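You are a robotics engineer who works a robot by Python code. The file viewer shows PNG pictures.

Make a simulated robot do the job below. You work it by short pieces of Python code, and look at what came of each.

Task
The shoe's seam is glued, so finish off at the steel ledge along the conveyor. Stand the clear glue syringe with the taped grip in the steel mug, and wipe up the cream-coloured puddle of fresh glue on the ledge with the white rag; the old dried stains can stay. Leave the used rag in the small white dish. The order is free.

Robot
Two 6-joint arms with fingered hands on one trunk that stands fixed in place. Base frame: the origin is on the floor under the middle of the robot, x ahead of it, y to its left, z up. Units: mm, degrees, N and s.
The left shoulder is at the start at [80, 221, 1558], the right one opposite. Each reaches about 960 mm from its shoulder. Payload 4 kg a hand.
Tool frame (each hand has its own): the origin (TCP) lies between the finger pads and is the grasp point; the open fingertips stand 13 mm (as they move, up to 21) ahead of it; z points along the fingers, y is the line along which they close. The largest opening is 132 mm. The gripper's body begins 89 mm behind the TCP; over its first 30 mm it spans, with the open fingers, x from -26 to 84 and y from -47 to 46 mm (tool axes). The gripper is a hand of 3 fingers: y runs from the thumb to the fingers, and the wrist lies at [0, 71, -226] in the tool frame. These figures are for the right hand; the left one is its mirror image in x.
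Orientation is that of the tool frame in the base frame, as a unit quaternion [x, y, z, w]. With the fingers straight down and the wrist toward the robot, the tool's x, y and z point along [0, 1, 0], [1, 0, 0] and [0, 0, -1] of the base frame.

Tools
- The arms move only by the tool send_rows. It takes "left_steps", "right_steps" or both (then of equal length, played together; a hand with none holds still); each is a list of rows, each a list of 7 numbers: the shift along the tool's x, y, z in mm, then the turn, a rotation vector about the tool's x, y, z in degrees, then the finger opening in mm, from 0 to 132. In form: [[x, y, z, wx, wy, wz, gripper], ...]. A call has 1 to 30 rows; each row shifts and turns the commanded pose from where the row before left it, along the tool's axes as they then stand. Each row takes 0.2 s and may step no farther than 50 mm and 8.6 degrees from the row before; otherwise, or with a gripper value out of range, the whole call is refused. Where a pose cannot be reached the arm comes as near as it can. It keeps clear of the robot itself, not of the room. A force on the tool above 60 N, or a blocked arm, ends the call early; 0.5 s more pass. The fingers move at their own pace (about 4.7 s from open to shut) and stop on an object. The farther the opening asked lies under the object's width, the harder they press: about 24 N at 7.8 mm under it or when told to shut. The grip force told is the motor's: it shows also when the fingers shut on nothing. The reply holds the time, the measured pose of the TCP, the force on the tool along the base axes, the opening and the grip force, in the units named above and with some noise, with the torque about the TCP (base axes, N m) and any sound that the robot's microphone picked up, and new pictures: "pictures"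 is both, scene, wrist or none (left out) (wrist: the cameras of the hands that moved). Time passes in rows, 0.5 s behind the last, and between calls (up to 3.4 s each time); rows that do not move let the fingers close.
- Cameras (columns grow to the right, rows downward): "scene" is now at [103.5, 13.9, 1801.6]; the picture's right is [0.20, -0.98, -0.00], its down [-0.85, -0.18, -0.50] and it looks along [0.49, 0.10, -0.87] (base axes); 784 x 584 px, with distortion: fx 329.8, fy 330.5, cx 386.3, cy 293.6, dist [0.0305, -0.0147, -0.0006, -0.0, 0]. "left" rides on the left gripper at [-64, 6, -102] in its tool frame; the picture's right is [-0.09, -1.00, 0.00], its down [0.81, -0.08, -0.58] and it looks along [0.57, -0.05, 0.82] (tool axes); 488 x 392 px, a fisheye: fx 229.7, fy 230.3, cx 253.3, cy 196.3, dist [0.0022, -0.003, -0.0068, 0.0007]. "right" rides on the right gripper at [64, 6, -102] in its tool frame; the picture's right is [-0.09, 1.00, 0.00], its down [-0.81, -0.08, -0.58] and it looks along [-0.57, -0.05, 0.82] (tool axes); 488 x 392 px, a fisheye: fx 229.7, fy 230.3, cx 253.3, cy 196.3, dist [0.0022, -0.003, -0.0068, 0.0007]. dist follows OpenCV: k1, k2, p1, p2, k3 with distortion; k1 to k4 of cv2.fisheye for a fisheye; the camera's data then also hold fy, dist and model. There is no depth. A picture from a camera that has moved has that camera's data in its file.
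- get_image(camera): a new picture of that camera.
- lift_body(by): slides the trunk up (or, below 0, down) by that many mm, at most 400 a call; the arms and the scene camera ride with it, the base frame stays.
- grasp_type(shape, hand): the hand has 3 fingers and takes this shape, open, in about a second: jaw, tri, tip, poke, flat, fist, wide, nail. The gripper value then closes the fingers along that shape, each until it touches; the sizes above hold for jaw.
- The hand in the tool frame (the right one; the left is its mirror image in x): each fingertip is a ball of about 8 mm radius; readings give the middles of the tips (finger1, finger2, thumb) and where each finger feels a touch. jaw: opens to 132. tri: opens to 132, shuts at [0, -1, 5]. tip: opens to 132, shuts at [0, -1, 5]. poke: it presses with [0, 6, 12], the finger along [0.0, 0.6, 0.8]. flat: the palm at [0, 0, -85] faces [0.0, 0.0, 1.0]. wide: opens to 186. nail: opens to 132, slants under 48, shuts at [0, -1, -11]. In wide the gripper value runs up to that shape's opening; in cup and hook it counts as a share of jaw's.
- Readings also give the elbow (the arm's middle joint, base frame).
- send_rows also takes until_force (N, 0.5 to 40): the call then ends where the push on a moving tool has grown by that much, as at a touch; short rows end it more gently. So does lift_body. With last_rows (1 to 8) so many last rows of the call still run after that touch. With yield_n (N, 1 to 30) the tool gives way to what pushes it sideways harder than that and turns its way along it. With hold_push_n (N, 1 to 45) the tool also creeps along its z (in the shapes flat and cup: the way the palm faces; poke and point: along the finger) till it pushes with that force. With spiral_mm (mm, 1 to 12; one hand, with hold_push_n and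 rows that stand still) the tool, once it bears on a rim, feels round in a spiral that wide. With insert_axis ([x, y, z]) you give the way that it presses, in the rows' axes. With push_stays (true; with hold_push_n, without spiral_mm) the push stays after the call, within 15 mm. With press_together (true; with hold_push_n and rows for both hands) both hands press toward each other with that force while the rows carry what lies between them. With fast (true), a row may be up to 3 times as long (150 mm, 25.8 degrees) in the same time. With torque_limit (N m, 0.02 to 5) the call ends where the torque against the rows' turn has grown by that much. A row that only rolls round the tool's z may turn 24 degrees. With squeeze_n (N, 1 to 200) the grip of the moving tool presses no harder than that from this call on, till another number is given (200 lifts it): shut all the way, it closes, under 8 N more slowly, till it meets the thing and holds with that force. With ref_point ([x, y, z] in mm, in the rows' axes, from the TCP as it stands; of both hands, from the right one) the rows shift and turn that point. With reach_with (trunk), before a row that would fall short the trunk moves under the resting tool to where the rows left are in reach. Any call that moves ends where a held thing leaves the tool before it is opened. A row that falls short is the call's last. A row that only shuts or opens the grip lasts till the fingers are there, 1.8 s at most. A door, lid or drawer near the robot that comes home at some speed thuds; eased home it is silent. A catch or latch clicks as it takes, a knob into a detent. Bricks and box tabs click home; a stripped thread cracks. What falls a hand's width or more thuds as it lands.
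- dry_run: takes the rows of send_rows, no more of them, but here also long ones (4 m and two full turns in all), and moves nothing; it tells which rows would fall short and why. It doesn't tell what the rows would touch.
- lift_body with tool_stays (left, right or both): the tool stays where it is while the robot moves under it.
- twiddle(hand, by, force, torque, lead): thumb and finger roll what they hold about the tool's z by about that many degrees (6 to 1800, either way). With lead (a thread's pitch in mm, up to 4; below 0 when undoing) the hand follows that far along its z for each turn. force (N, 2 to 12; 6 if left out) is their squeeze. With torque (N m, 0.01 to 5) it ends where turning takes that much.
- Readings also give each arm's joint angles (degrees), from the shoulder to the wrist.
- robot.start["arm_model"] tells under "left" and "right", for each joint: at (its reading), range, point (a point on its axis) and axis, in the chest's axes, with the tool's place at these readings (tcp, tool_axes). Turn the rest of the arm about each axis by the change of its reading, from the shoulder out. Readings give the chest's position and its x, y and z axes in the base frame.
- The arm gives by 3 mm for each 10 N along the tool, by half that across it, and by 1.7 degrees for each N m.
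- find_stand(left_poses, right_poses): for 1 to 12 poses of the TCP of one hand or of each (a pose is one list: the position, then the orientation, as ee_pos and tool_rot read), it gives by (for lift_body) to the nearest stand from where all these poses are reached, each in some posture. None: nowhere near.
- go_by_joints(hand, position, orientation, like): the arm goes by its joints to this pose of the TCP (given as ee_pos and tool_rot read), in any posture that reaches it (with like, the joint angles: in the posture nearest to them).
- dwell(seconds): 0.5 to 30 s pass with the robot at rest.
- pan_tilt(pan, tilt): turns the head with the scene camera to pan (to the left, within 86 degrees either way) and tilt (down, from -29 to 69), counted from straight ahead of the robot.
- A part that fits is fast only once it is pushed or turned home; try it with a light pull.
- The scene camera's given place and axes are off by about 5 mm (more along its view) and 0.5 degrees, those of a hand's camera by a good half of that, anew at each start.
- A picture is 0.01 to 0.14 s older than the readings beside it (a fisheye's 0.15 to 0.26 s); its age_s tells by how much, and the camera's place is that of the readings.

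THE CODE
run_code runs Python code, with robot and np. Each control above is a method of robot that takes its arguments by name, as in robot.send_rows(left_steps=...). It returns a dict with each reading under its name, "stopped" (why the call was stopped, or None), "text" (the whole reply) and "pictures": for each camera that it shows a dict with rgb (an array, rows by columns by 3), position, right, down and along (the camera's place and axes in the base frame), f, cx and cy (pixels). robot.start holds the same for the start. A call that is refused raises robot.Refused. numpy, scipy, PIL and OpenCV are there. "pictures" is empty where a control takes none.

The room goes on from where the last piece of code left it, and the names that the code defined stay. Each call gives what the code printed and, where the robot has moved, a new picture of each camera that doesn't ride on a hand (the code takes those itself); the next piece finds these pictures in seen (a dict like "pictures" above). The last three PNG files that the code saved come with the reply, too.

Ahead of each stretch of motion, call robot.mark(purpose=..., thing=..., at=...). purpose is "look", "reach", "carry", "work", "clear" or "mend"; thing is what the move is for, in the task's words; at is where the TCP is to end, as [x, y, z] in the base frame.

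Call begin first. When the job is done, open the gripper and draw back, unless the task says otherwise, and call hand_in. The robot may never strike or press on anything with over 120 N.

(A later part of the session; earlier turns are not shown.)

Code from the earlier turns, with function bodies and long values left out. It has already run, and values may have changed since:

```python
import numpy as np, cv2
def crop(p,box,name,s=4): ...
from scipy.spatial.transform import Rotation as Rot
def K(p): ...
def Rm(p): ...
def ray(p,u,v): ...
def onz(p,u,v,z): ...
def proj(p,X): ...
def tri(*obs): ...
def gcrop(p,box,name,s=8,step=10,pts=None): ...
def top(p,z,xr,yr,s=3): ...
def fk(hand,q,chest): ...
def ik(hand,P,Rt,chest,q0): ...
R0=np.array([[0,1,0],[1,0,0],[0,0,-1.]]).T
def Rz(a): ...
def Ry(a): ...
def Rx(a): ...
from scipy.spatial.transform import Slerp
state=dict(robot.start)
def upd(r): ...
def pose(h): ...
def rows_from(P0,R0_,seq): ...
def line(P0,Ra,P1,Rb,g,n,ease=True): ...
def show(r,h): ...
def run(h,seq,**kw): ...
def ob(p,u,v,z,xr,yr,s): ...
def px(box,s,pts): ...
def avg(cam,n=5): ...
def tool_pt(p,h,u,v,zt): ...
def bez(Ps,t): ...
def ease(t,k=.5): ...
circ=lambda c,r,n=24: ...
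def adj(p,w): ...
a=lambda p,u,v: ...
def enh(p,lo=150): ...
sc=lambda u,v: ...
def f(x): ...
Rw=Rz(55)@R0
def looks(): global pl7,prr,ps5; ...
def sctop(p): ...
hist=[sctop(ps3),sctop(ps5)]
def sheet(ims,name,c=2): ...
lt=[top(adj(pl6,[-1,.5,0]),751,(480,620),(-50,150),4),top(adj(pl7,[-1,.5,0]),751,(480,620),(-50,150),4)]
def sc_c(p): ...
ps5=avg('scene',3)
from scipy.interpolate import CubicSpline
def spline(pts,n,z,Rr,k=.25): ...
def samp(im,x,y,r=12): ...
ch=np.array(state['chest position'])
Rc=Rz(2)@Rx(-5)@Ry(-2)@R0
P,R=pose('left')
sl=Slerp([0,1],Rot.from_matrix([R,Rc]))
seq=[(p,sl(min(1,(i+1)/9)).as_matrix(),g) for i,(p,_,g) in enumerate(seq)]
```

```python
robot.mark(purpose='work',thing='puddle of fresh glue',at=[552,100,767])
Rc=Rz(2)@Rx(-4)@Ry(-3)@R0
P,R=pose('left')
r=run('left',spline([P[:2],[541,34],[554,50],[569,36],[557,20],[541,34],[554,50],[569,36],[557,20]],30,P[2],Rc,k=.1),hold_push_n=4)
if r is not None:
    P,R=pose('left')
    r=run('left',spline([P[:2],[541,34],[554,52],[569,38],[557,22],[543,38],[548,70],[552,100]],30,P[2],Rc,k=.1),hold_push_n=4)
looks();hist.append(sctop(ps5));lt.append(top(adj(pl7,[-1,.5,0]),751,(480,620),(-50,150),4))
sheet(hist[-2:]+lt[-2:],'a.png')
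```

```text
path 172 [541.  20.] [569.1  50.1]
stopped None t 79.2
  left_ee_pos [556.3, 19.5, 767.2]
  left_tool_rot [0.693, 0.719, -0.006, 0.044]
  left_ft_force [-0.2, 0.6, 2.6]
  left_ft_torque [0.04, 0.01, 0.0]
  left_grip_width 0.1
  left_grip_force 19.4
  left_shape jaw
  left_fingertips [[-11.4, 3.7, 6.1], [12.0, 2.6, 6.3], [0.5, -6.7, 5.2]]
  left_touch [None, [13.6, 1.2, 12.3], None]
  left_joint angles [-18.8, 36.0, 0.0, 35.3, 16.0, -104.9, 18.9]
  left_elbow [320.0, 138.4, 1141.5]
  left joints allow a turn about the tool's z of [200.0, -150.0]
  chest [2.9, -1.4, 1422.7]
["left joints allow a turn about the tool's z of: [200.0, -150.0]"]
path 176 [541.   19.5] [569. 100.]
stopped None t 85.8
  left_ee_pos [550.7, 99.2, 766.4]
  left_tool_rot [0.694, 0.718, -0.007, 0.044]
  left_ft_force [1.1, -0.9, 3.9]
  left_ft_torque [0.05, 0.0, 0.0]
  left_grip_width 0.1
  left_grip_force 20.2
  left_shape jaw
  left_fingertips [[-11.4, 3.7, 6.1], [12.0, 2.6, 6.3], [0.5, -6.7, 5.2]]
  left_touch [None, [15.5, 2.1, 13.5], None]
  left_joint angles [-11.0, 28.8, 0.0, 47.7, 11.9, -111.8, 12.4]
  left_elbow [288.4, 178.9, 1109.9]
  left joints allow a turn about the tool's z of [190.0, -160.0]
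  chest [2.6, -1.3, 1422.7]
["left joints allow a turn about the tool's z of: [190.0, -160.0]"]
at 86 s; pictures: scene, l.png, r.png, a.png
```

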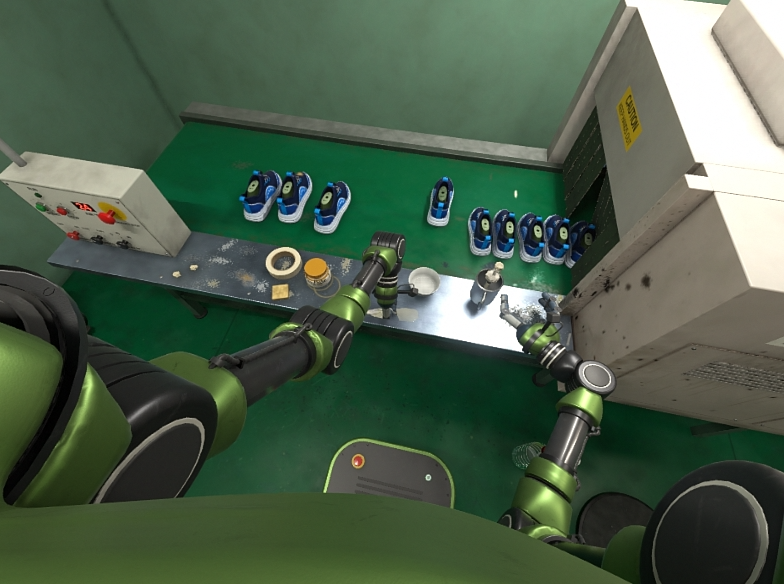

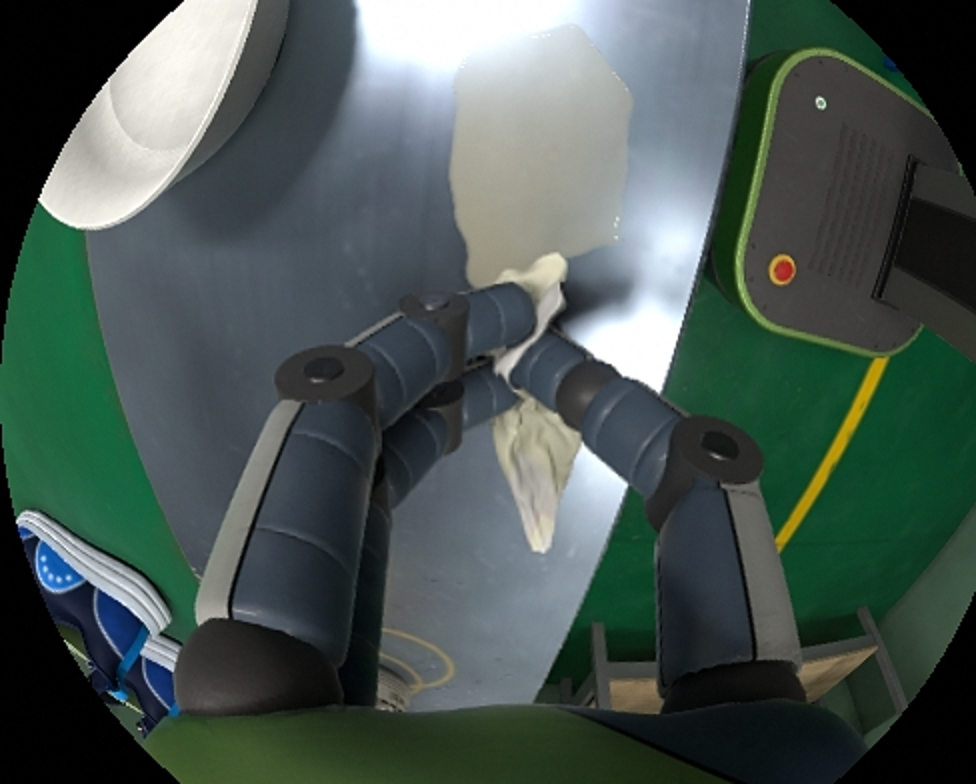

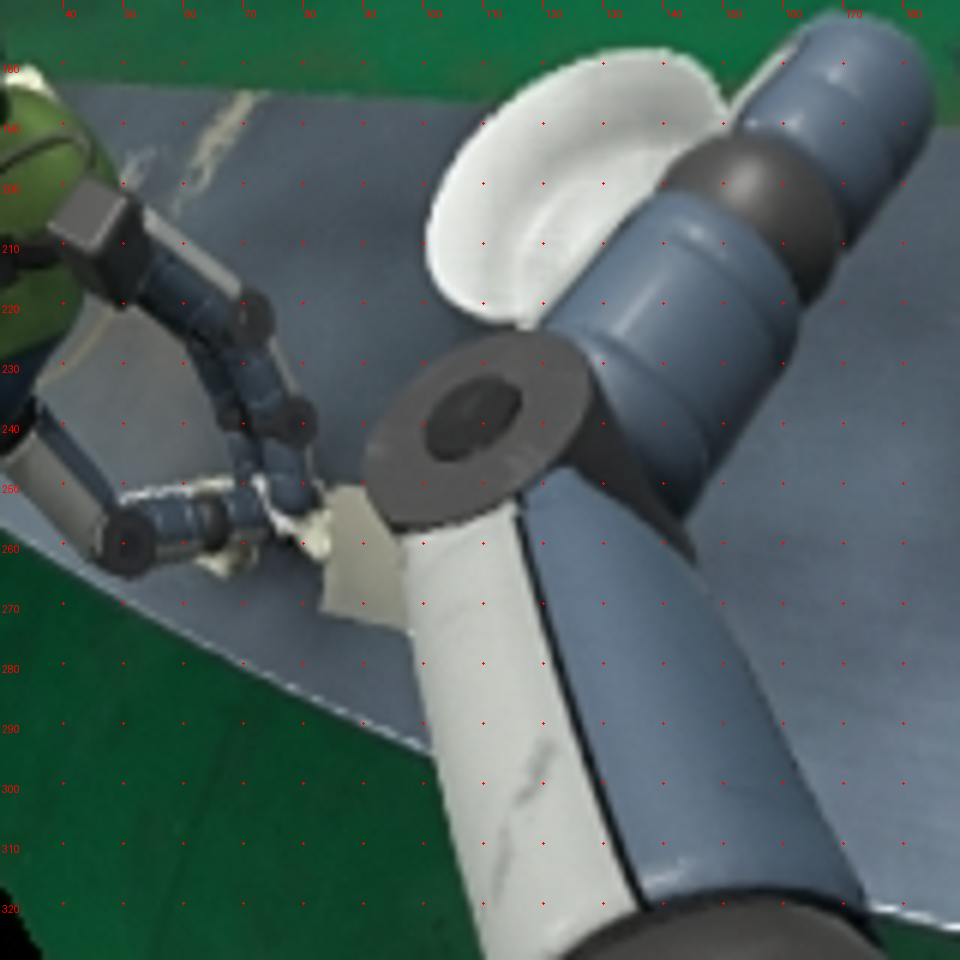

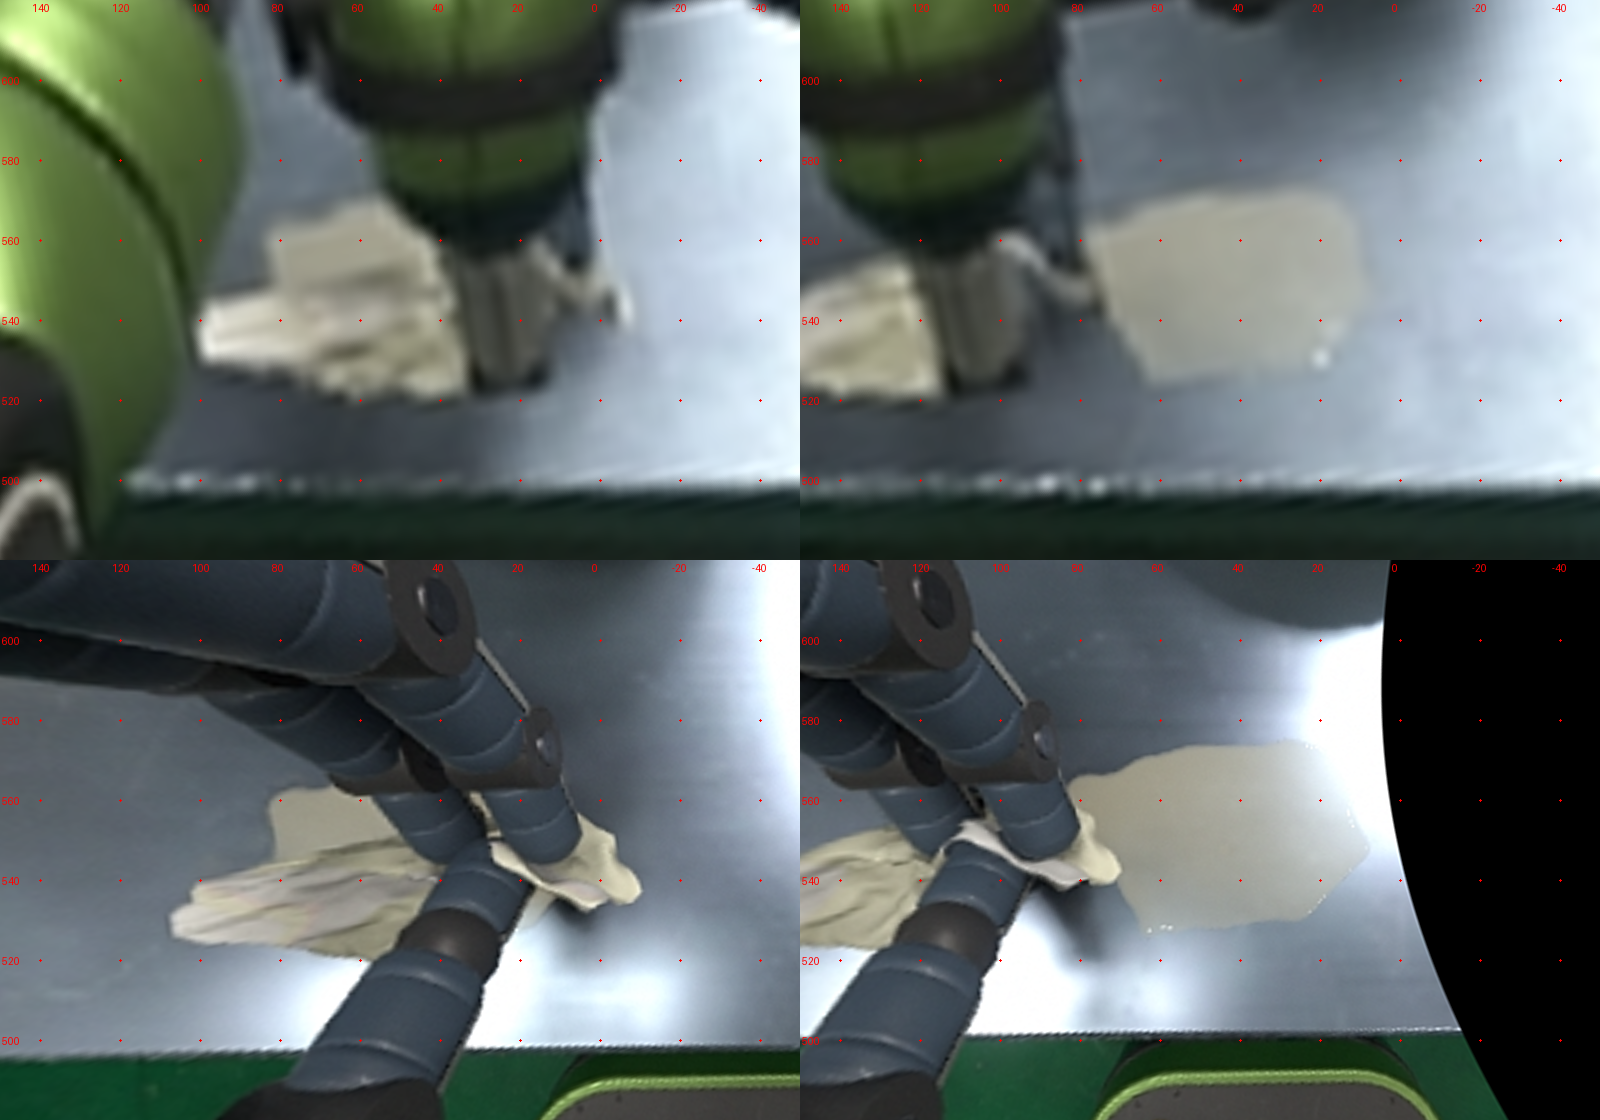

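```python
for name,L in (('left',lt),('scene',hist)):
    for im in L: print(name,[samp(im,*p) for p in ((550,50),(550,30),(533,50),(560,65))],'bg',samp(im,511,30),samp(im,550,-10))
pl9=avg('left',5)
gcrop(pl9,(200,0,350,290),'l.png',5)
gcrop(avg('scene',5),(355,290,430,335),'a.png',16)
gcrop(avg('right',5),(40,230,105,285),'r.png',16)
```

```text
left [array([185., 178., 153.]), array([188., 182., 159.]), array([183., 178., 154.]), array([183., 175., 150.])] bg [100.  107.5 118. ] [122. 131. 144.]
left [array([163., 158., 137.]), array([164., 161., 145.]), array([157., 153., 135.]), array([160., 156., 138.])] bg [111. 119. 129.] [109. 118. 130.]
left [array([174., 169., 147.]), array([180., 177., 159.]), array([172., 168., 149.]), array([169., 165., 143.])] bg [113. 122. 133.] [129. 139. 152.]
left [array([153., 150., 131.]), array([161., 160., 147.]), array([149., 147., 133.]), array([158., 154., 135.])] bg [112. 122. 133.] [117. 125. 138.]
left [array([106. , 105. ,  91.5]), array([41., 48., 53.]), array([151., 149., 130.]), array([156., 153., 135.])] bg [57.  68.5 79. ] [102. 112. 122.]
left [array([161., 160., 149.]), array([180. , 183.5, 179. ]), array([156., 161., 158.]), array([158., 155., 138.])] bg [117. 129. 143.] [0. 0. 0.]
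scene [array([192., 188., 163.]), array([195., 192., 169.]), array([191., 188., 164.]), array([192., 189., 167.])] bg [146. 159. 172.] [180. 196. 211.]
scene [array([174., 172., 148.]), array([169., 165., 142.]), array([169., 165., 143.]), array([161., 160., 145.])] bg [73. 82. 90.] [111. 113. 107.]
scene [array([175., 173., 154.]), array([178., 178., 163.]), array([173., 172., 154.]), array([92., 93., 84.])] bg [145.5 160.  173. ] [180. 195. 210.]
scene [array([169., 169., 151.]), array([176., 177., 162.]), array([169., 169., 153.]), array([84., 86., 79.])] bg [145. 159. 172.] [179. 195. 210.]
scene [array([165., 165., 150.]), array([171., 173., 162.]), array([161., 163., 151.]), array([87., 89., 82.])] bg [144. 159. 171.] [179. 195. 209.]
scene [array([126., 124., 108.]), array([66., 69., 63.]), array([150., 148., 125.]), array([162., 160., 142.])] bg [72. 80. 88.] [172. 186. 199.]
scene [array([160., 162., 149.]), array([167., 171., 161.]), array([148., 154., 147.]), array([160., 160., 146.])] bg [145. 158. 171.] [179.  194.5 210. ]
at 86 s; pictures: l.png, a.png, r.png
```

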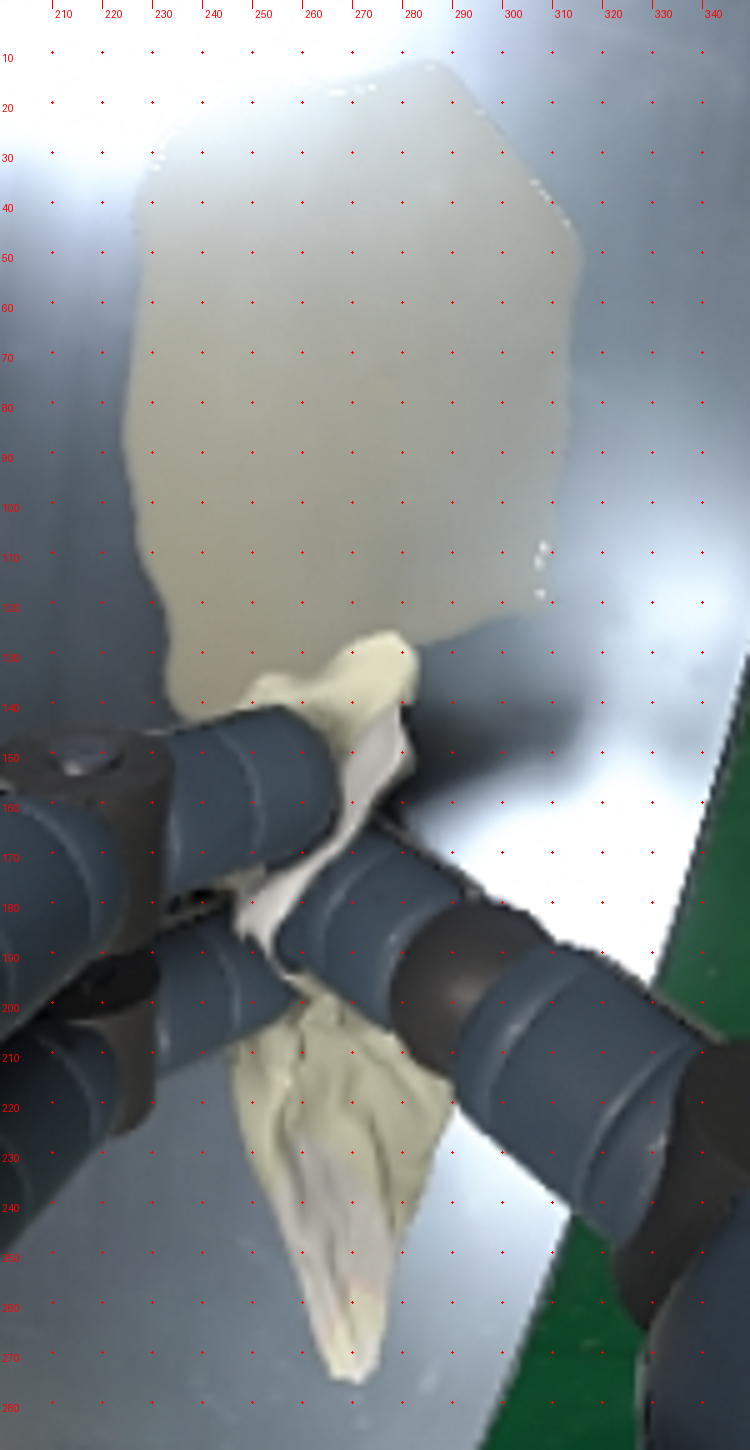

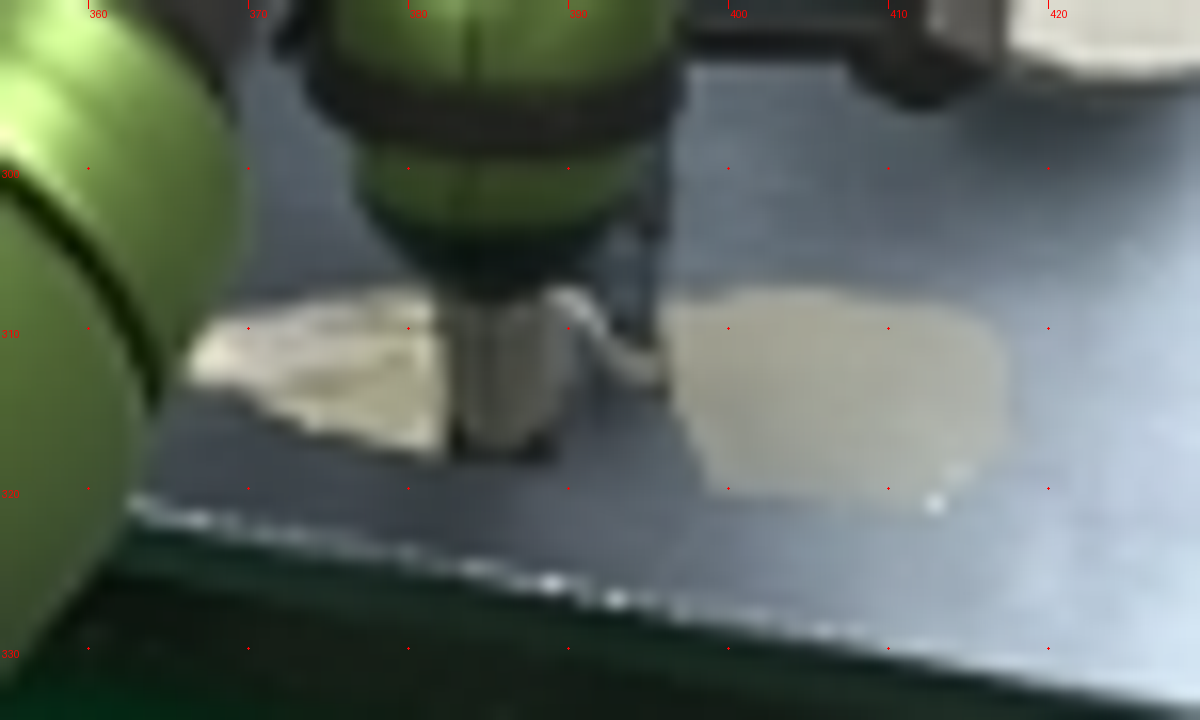

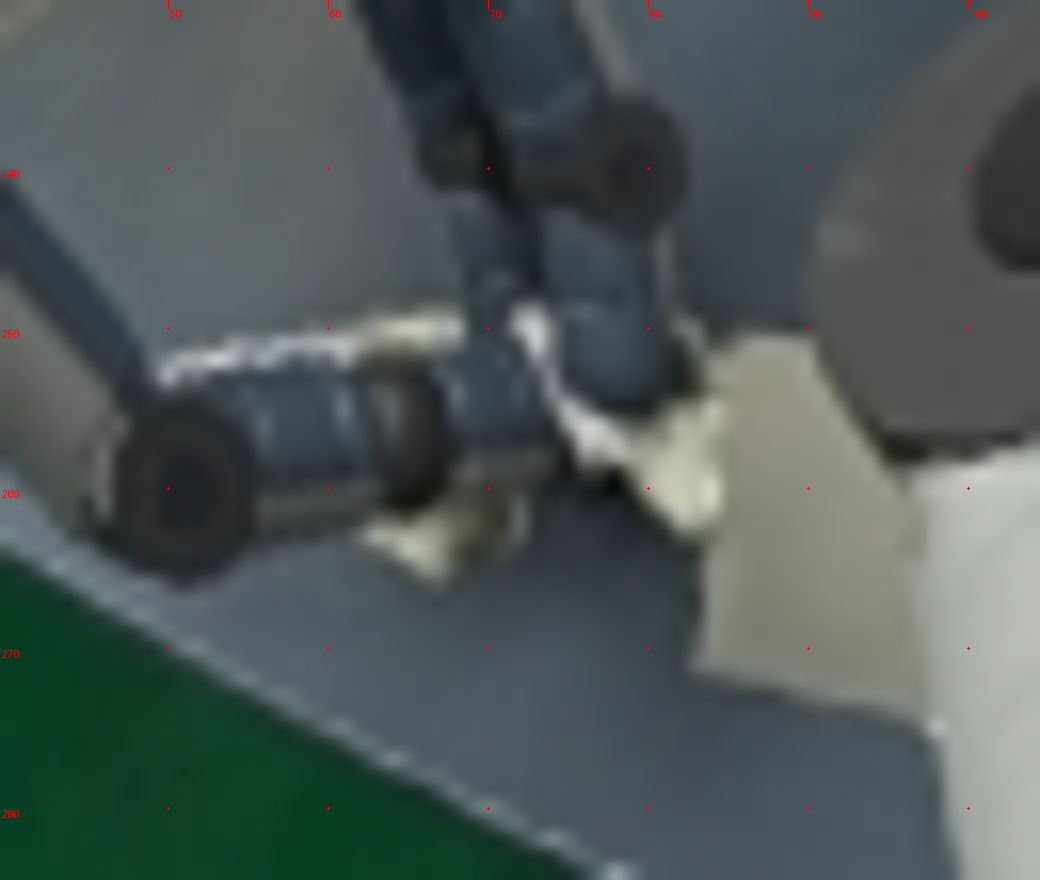

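```python
Rc=Rx(-10)@Ry(-5)@Rz(-6)@R0
robot.mark(purpose='work',thing='puddle of fresh glue',at=[556,100,768])
P,R=pose('left');z=P[2]+1
def osc(P,n,cx,ax,y0,y1,per,z,Rr,ph=0):
    return [(np.array([cx+ax*np.sin(2*np.pi*i/per+ph),y0+(y1-y0)*i/n,z]),Rr,0) for i in range(1,n+1)]
seq=line(P,R,[558,18,z],Rc,0,6,ease=False)+osc(P,24,556,17,18,-8,6,z,Rc)
r=run('left',seq,hold_push_n=4)
if r is not None:
    pa=robot.get_image(camera='left')['pictures']['left'];sa=sctop(robot.get_image(camera='scene')['pictures']['scene'])
    P,R=pose('left');z=P[2]
    seq=osc(P,24,556,17,-8,35,6,z,Rc)+line([556,35,z],Rc,[556,102,z],Rc,0,6)
    r=run('left',seq,hold_push_n=4)
    looks();hist.append(sctop(ps5));lt.append(top(adj(pl7,[-1,.5,0]),751,(480,620),(-50,150),4))
    sheet([hist[-2],hist[-1],sa,lt[-1]],'a.png')
    for im in hist[-2:]: print([samp(im,*p) for p in ((550,50),(550,30),(533,50),(560,65))])
```

```text
stopped None t 92.4
  left_ee_pos [556.9, -7.9, 767.4]
  left_tool_rot [0.736, 0.671, -0.024, 0.091]
  left_ft_force [-1.5, -0.2, 5.9]
  left_ft_torque [0.08, 0.0, 0.03]
  left_grip_width 0.1
  left_grip_force 19.8
  left_shape jaw
  left_fingertips [[-11.4, 3.7, 6.1], [12.0, 2.6, 6.3], [0.5, -6.7, 5.2]]
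  left_touch [None, [14.6, 1.8, 13.6], None]
  left_joint angles [-20.4, 35.0, 0.0, 37.3, 16.0, -103.5, 11.3]
  left_elbow [311.9, 134.7, 1137.5]
  left joints allow a turn about the tool's z of [190.0, -160.0]
  chest [1.8, -1.9, 1423.7]
["left joints allow a turn about the tool's z of: [190.0, -160.0]"]
stopped None t 98.9
  left_ee_pos [558.5, 101.2, 767.4]
  left_tool_rot [0.739, 0.666, -0.023, 0.098]
  left_ft_force [0.2, -3.2, 11.9]
  left_ft_torque [0.04, -0.03, -0.03]
  left_grip_width 0.1
  left_grip_force 19.9
  left_shape jaw
  left_fingertips [[-11.4, 3.7, 6.1], [12.0, 2.6, 6.3], [0.2, -6.6, 4.3]]
  left_touch [None, [15.3, 1.9, 15.0], None]
  left_joint angles [-9.4, 27.5, 0.0, 50.0, 10.3, -110.7, 0.8]
  left_elbow [281.9, 185.2, 1109.5]
  left joints allow a turn about the tool's z of [170.0, -170.0]
  chest [2.1, -1.2, 1422.7]
["left joints allow a turn about the tool's z of: [170.0, -170.0]"]
[array([160., 162., 149.]), array([167., 171., 161.]), array([148., 154., 147.]), array([160., 160., 146.])]
[array([157., 159., 148.]), array([164., 168., 161.]), array([150., 156., 152.]), array([154., 156., 145.])]
at 99 s; pictures: scene, l.png, r.png, a.png
```

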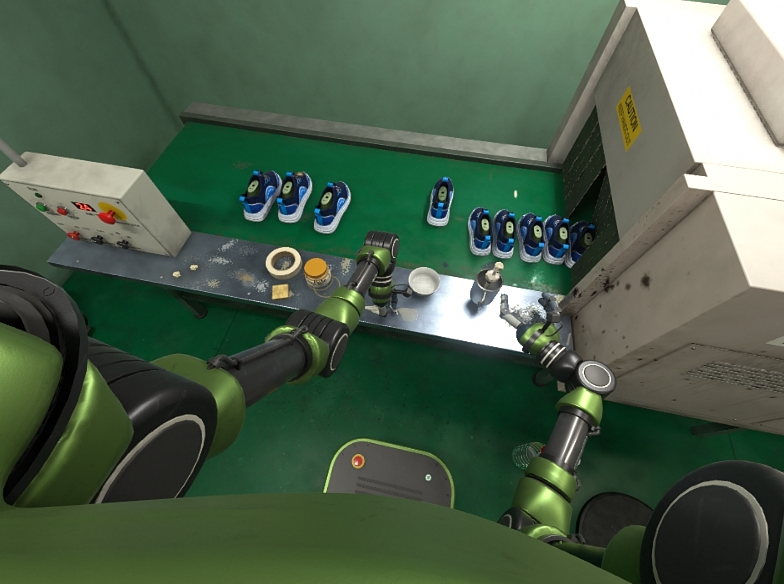

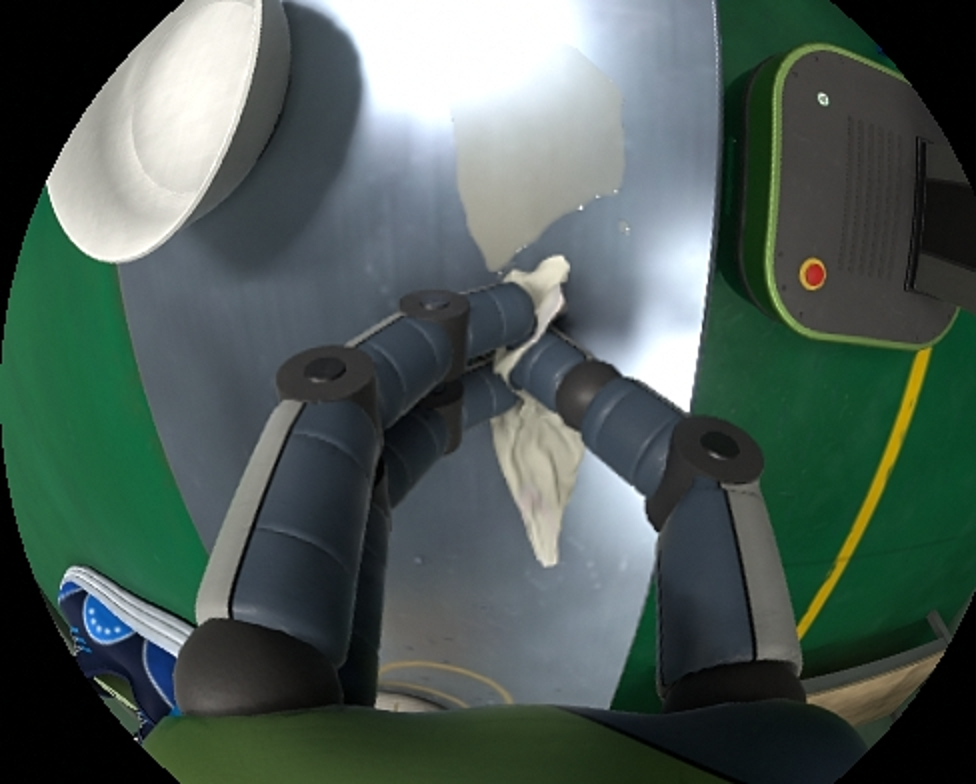

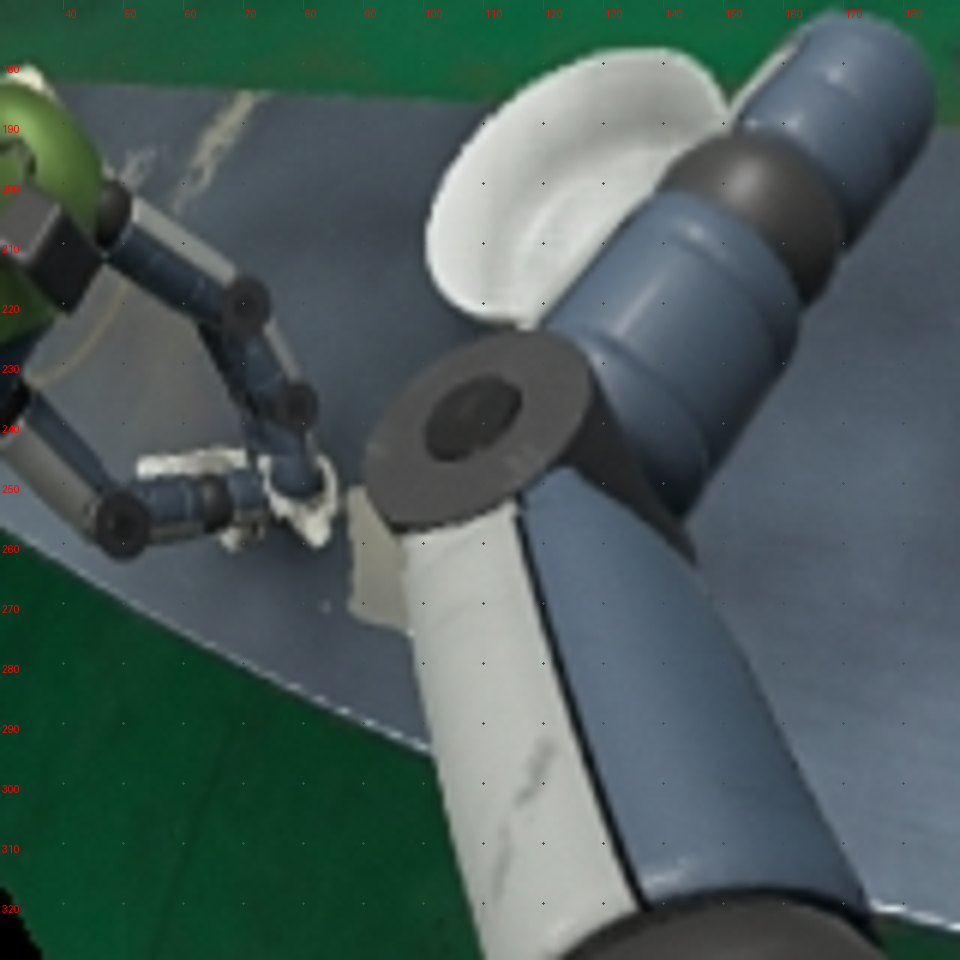

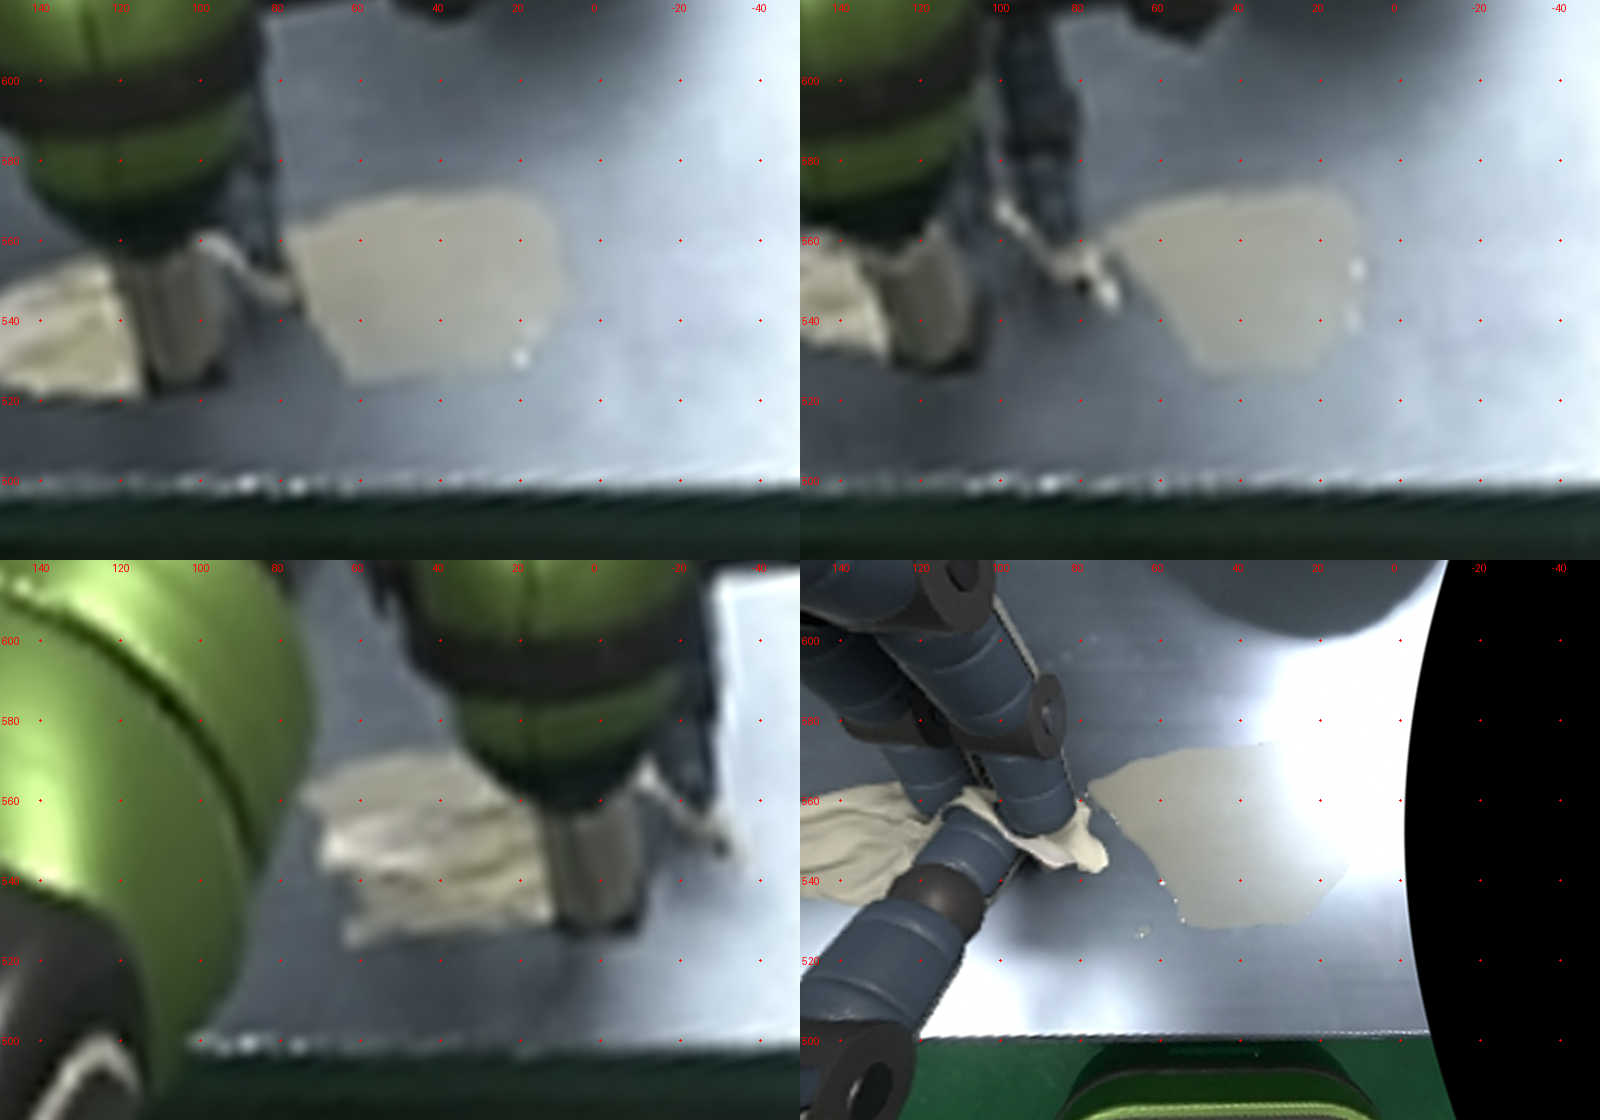

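```python
Rc=Rx(-11)@Ry(-10)@Rz(-8)@R0
robot.mark(purpose='work',thing='puddle of fresh glue',at=[557,-45,768])
P,R=pose('left');z=P[2]+1
seq=line(P,R,[557,4,z],Rc,0,6,ease=False)+osc(P,24,557,17,4,-12,12,z,Rc)
r=run('left',seq,hold_push_n=4)
S=[]
if r is not None:
    S.append(sctop(avg('scene',3)))
    P,R=pose('left');z=P[2]
    r=run('left',osc(P,30,556,17,-12,-30,10,z,Rc),hold_push_n=4)
if r is not None:
    S.append(sctop(avg('scene',3)))
    P,R=pose('left');z=P[2]
    r=run('left',osc(P,30,556,17,-30,-48,10,z,Rc),hold_push_n=4)
looks();hist.append(sctop(ps5))
sheet([hist[-2]]+S+[hist[-1]],'a.png')
```

```text
stopped None t 105.5
  left_ee_pos [556.2, -11.4, 768.1]
  left_tool_rot [0.741, 0.661, -0.001, 0.124]
  left_ft_force [-0.8, -0.4, 3.9]
  left_ft_torque [0.05, -0.04, 0.02]
  left_grip_width 0.1
  left_grip_force 20.3
  left_shape jaw
  left_fingertips [[-11.4, 3.7, 6.1], [12.0, 2.6, 6.3], [0.2, -6.6, 4.3]]
  left_touch [None, [15.0, 2.2, 14.3], None]
  left_joint angles [-21.1, 29.3, 0.0, 47.6, 15.3, -103.5, 11.3]
  left_elbow [282.2, 143.6, 1113.0]
  left joints allow a turn about the tool's z of [190.0, -160.0]
  chest [2.9, 0.2, 1422.5]
["left joints allow a turn about the tool's z of: [190.0, -160.0]"]
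stopped None t 112.1
  left_ee_pos [555.4, -29.1, 767.2]
  left_tool_rot [0.743, 0.656, 0.003, 0.132]
  left_ft_force [-1.1, 0.3, 6.5]
  left_ft_torque [0.07, 0.02, 0.01]
  left_grip_width 0.1
  left_grip_force 19.9
  left_shape jaw
  left_fingertips [[-11.4, 3.7, 6.1], [12.0, 2.6, 6.3], [0.2, -6.6, 4.3]]
  left_touch [None, [15.0, 2.9, 13.6], None]
  left_joint angles [-23.0, 30.4, 0.0, 45.8, 15.7, -101.5, 12.1]
  left_elbow [284.9, 134.5, 1116.5]
  left joints allow a turn about the tool's z of [190.0, -160.0]
  chest [1.6, -1.0, 1421.9]
["left joints allow a turn about the tool's z of: [190.0, -160.0]"]
stopped None t 118.6
  left_ee_pos [555.3, -47.2, 766.7]
  left_tool_rot [0.743, 0.657, 0.005, 0.128]
  left_ft_force [-1.4, 0.4, 4.5]
  left_ft_torque [0.02, -0.02, 0.02]
  left_grip_width 0.1
  left_grip_force 20.1
  left_shape jaw
  left_fingertips [[-11.4, 3.7, 6.1], [12.0, 2.6, 6.3], [0.2, -6.6, 4.3]]
  left_touch [None, [15.0, 1.8, 14.0], None]
  left_joint angles [-24.8, 32.7, 0.0, 41.9, 16.2, -99.7, 13.6]
  left_elbow [291.6, 119.8, 1131.2]
  left joints allow a turn about the tool's z of [190.0, -150.0]
  chest [2.0, -0.9, 1423.2]
["left joints allow a turn about the tool's z of: [190.0, -150.0]"]
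at 119 s; pictures: scene, l.png, r.png, a.png
```

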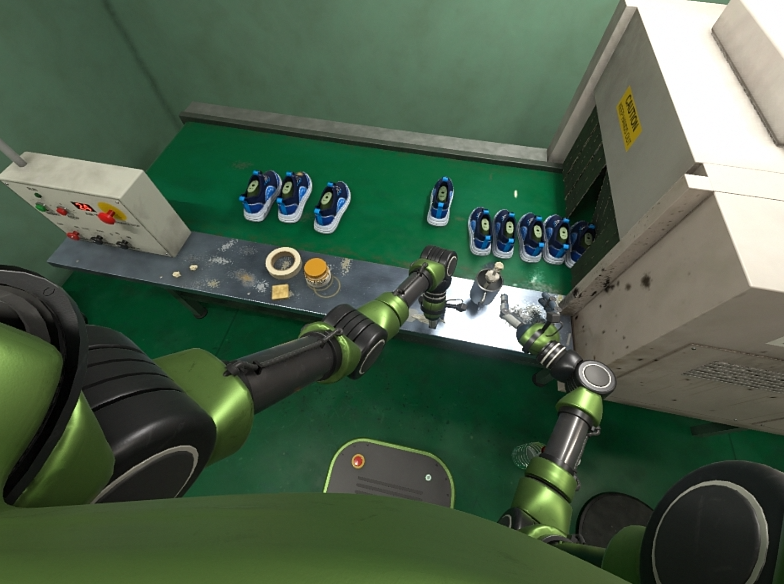

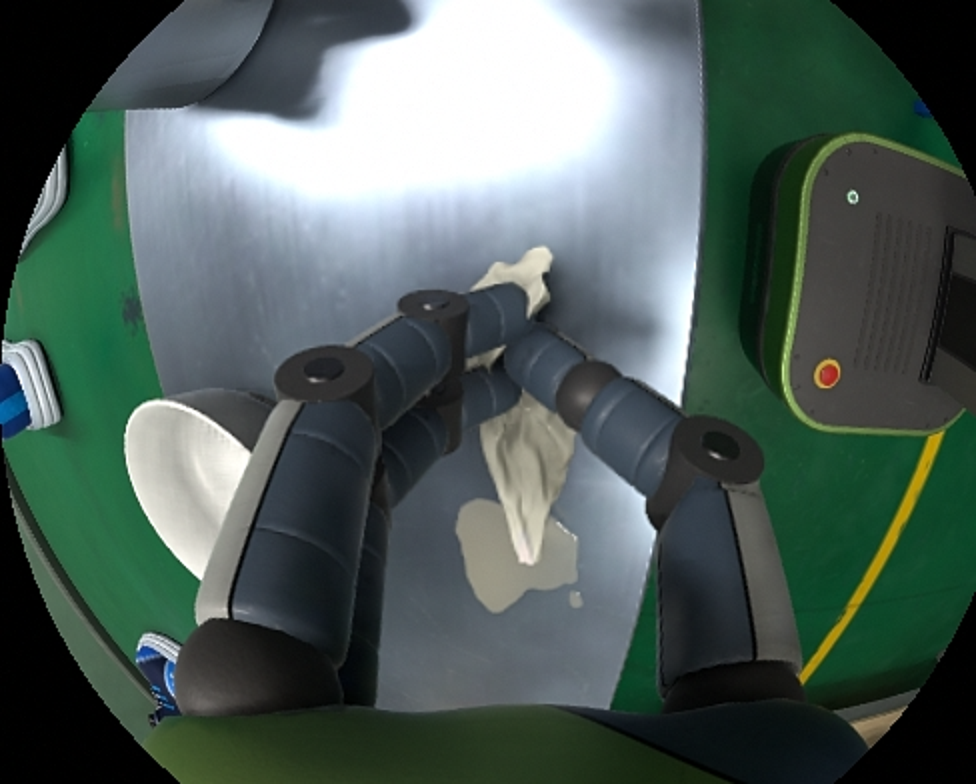

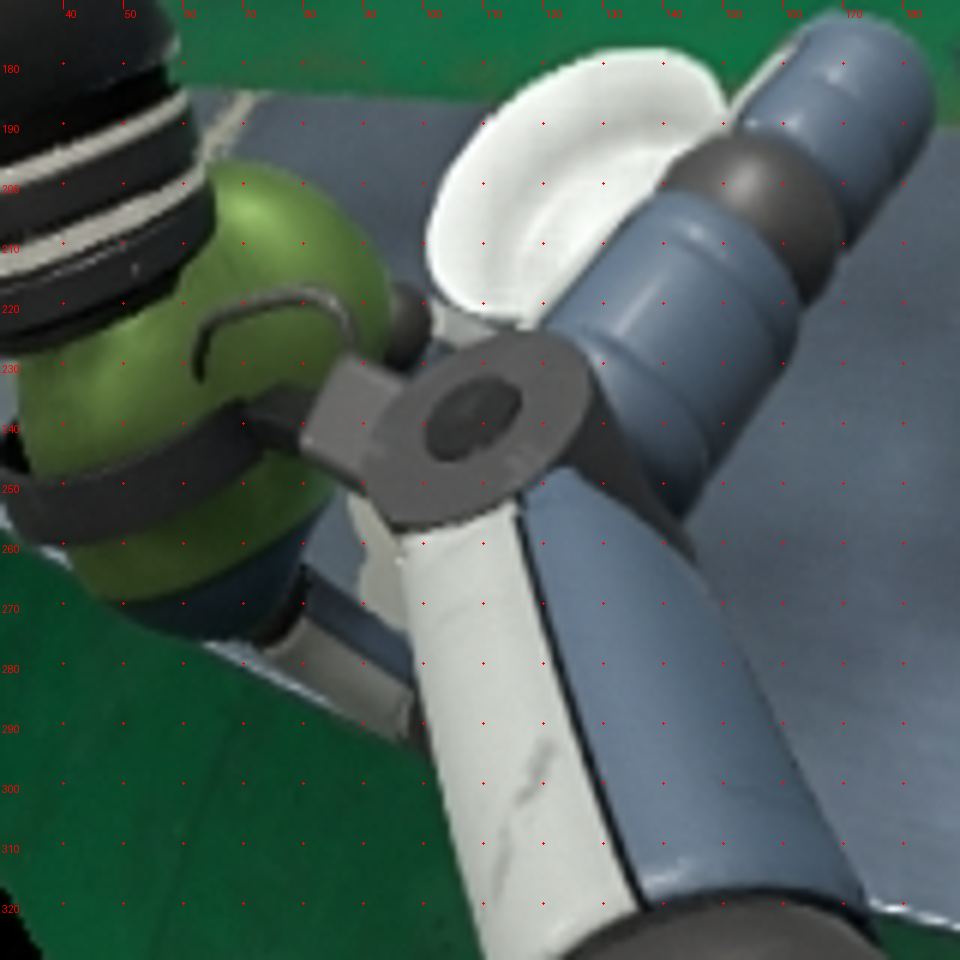

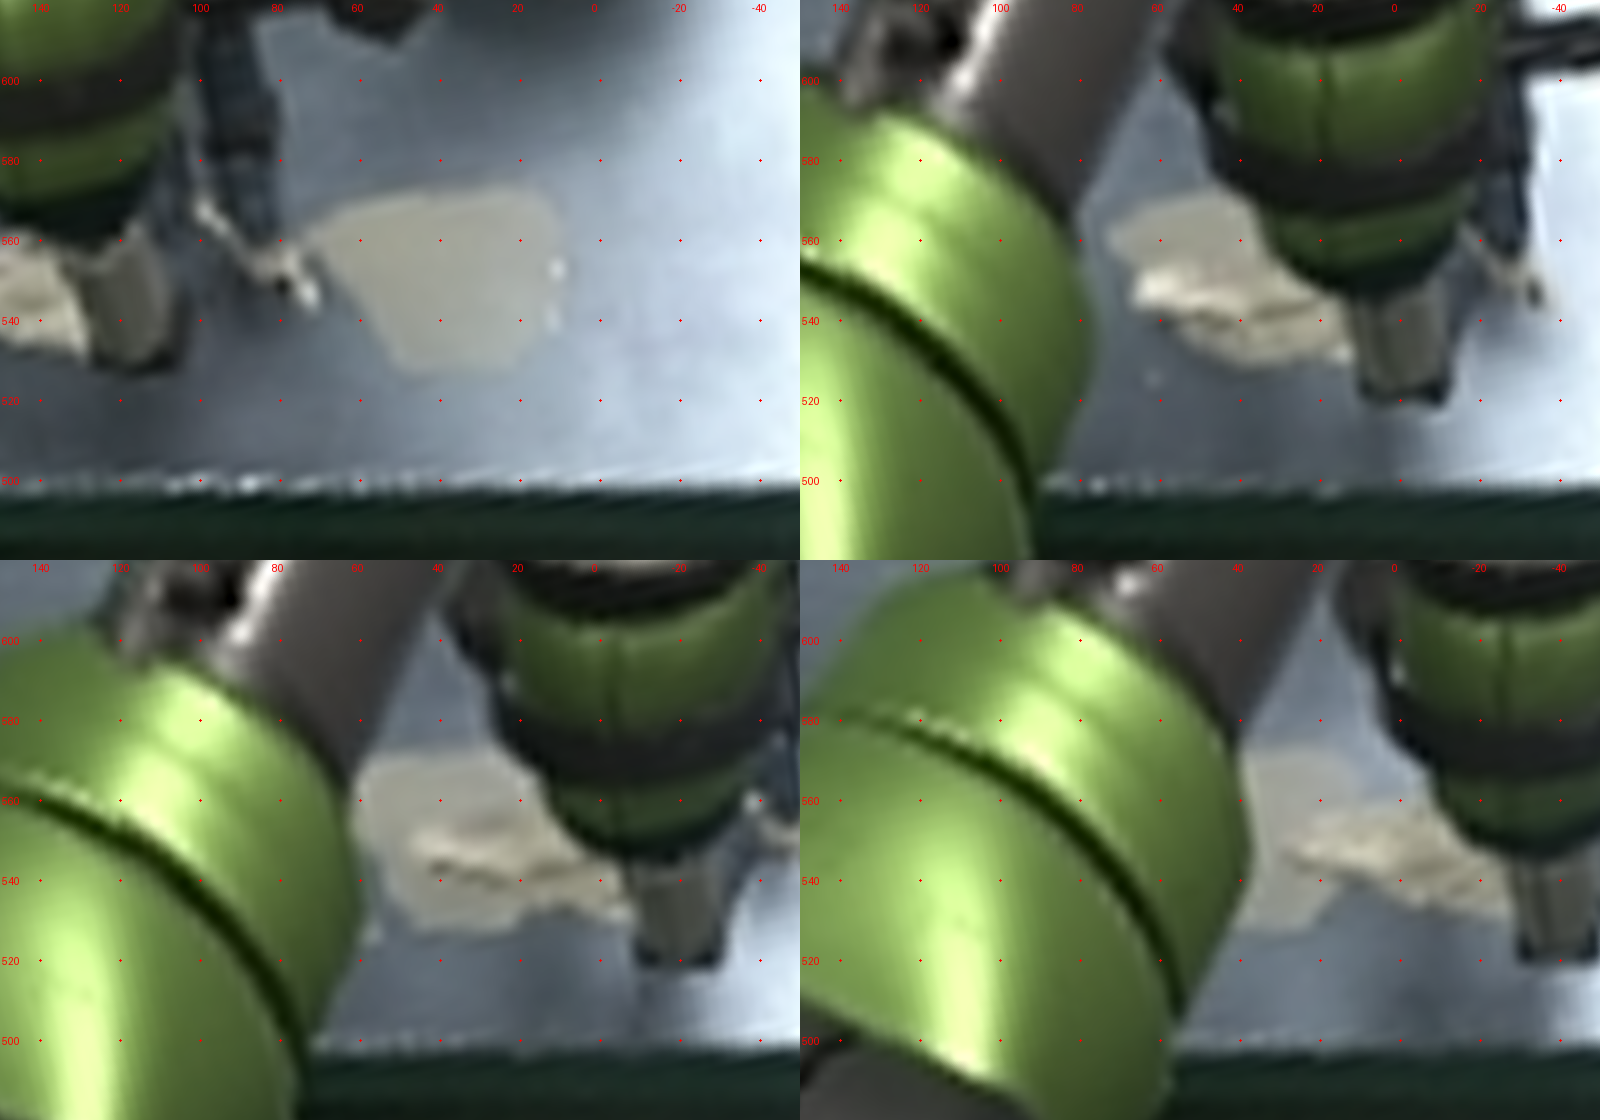

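```python
for im in hist[-3:]+S: print([samp(im,*p,r=8) for p in ((563,32),(533,32),(560,50),(566,20))],'bg',samp(im,590,30,r=8))
pl9=avg('left',5)
gcrop(pl9,(200,110,330,320),'l.png',6)
top(adj(pl9,[-1,.5,0]),751,(490,610),(-90,110),7).save('a.png')
```

```text
[array([167., 169., 158.]), array([165., 171., 166.]), array([165., 165., 151.]), array([172., 175., 169.])] bg [ 89.  98. 109.]
[array([163., 165., 155.]), array([163., 170., 166.]), array([161., 163., 149.]), array([168., 172., 165.])] bg [ 89.  99. 109.]
[array([160., 163., 153.]), array([144., 148., 141.]), array([ 79., 100.,  52.]), array([163. , 167. , 162.5])] bg [ 95. 102. 111.]
[array([50., 60., 42.]), array([147., 149., 134.]), array([156., 157., 143.]), array([28., 36., 24.])] bg [44. 58. 29.]
[array([157., 158., 149.]), array([138., 141., 132.]), array([159., 160., 147.]), array([160.5, 163.5, 157. ])] bg [82.5 89.  94. ]
at 119 s; pictures: l.png, a.png
```

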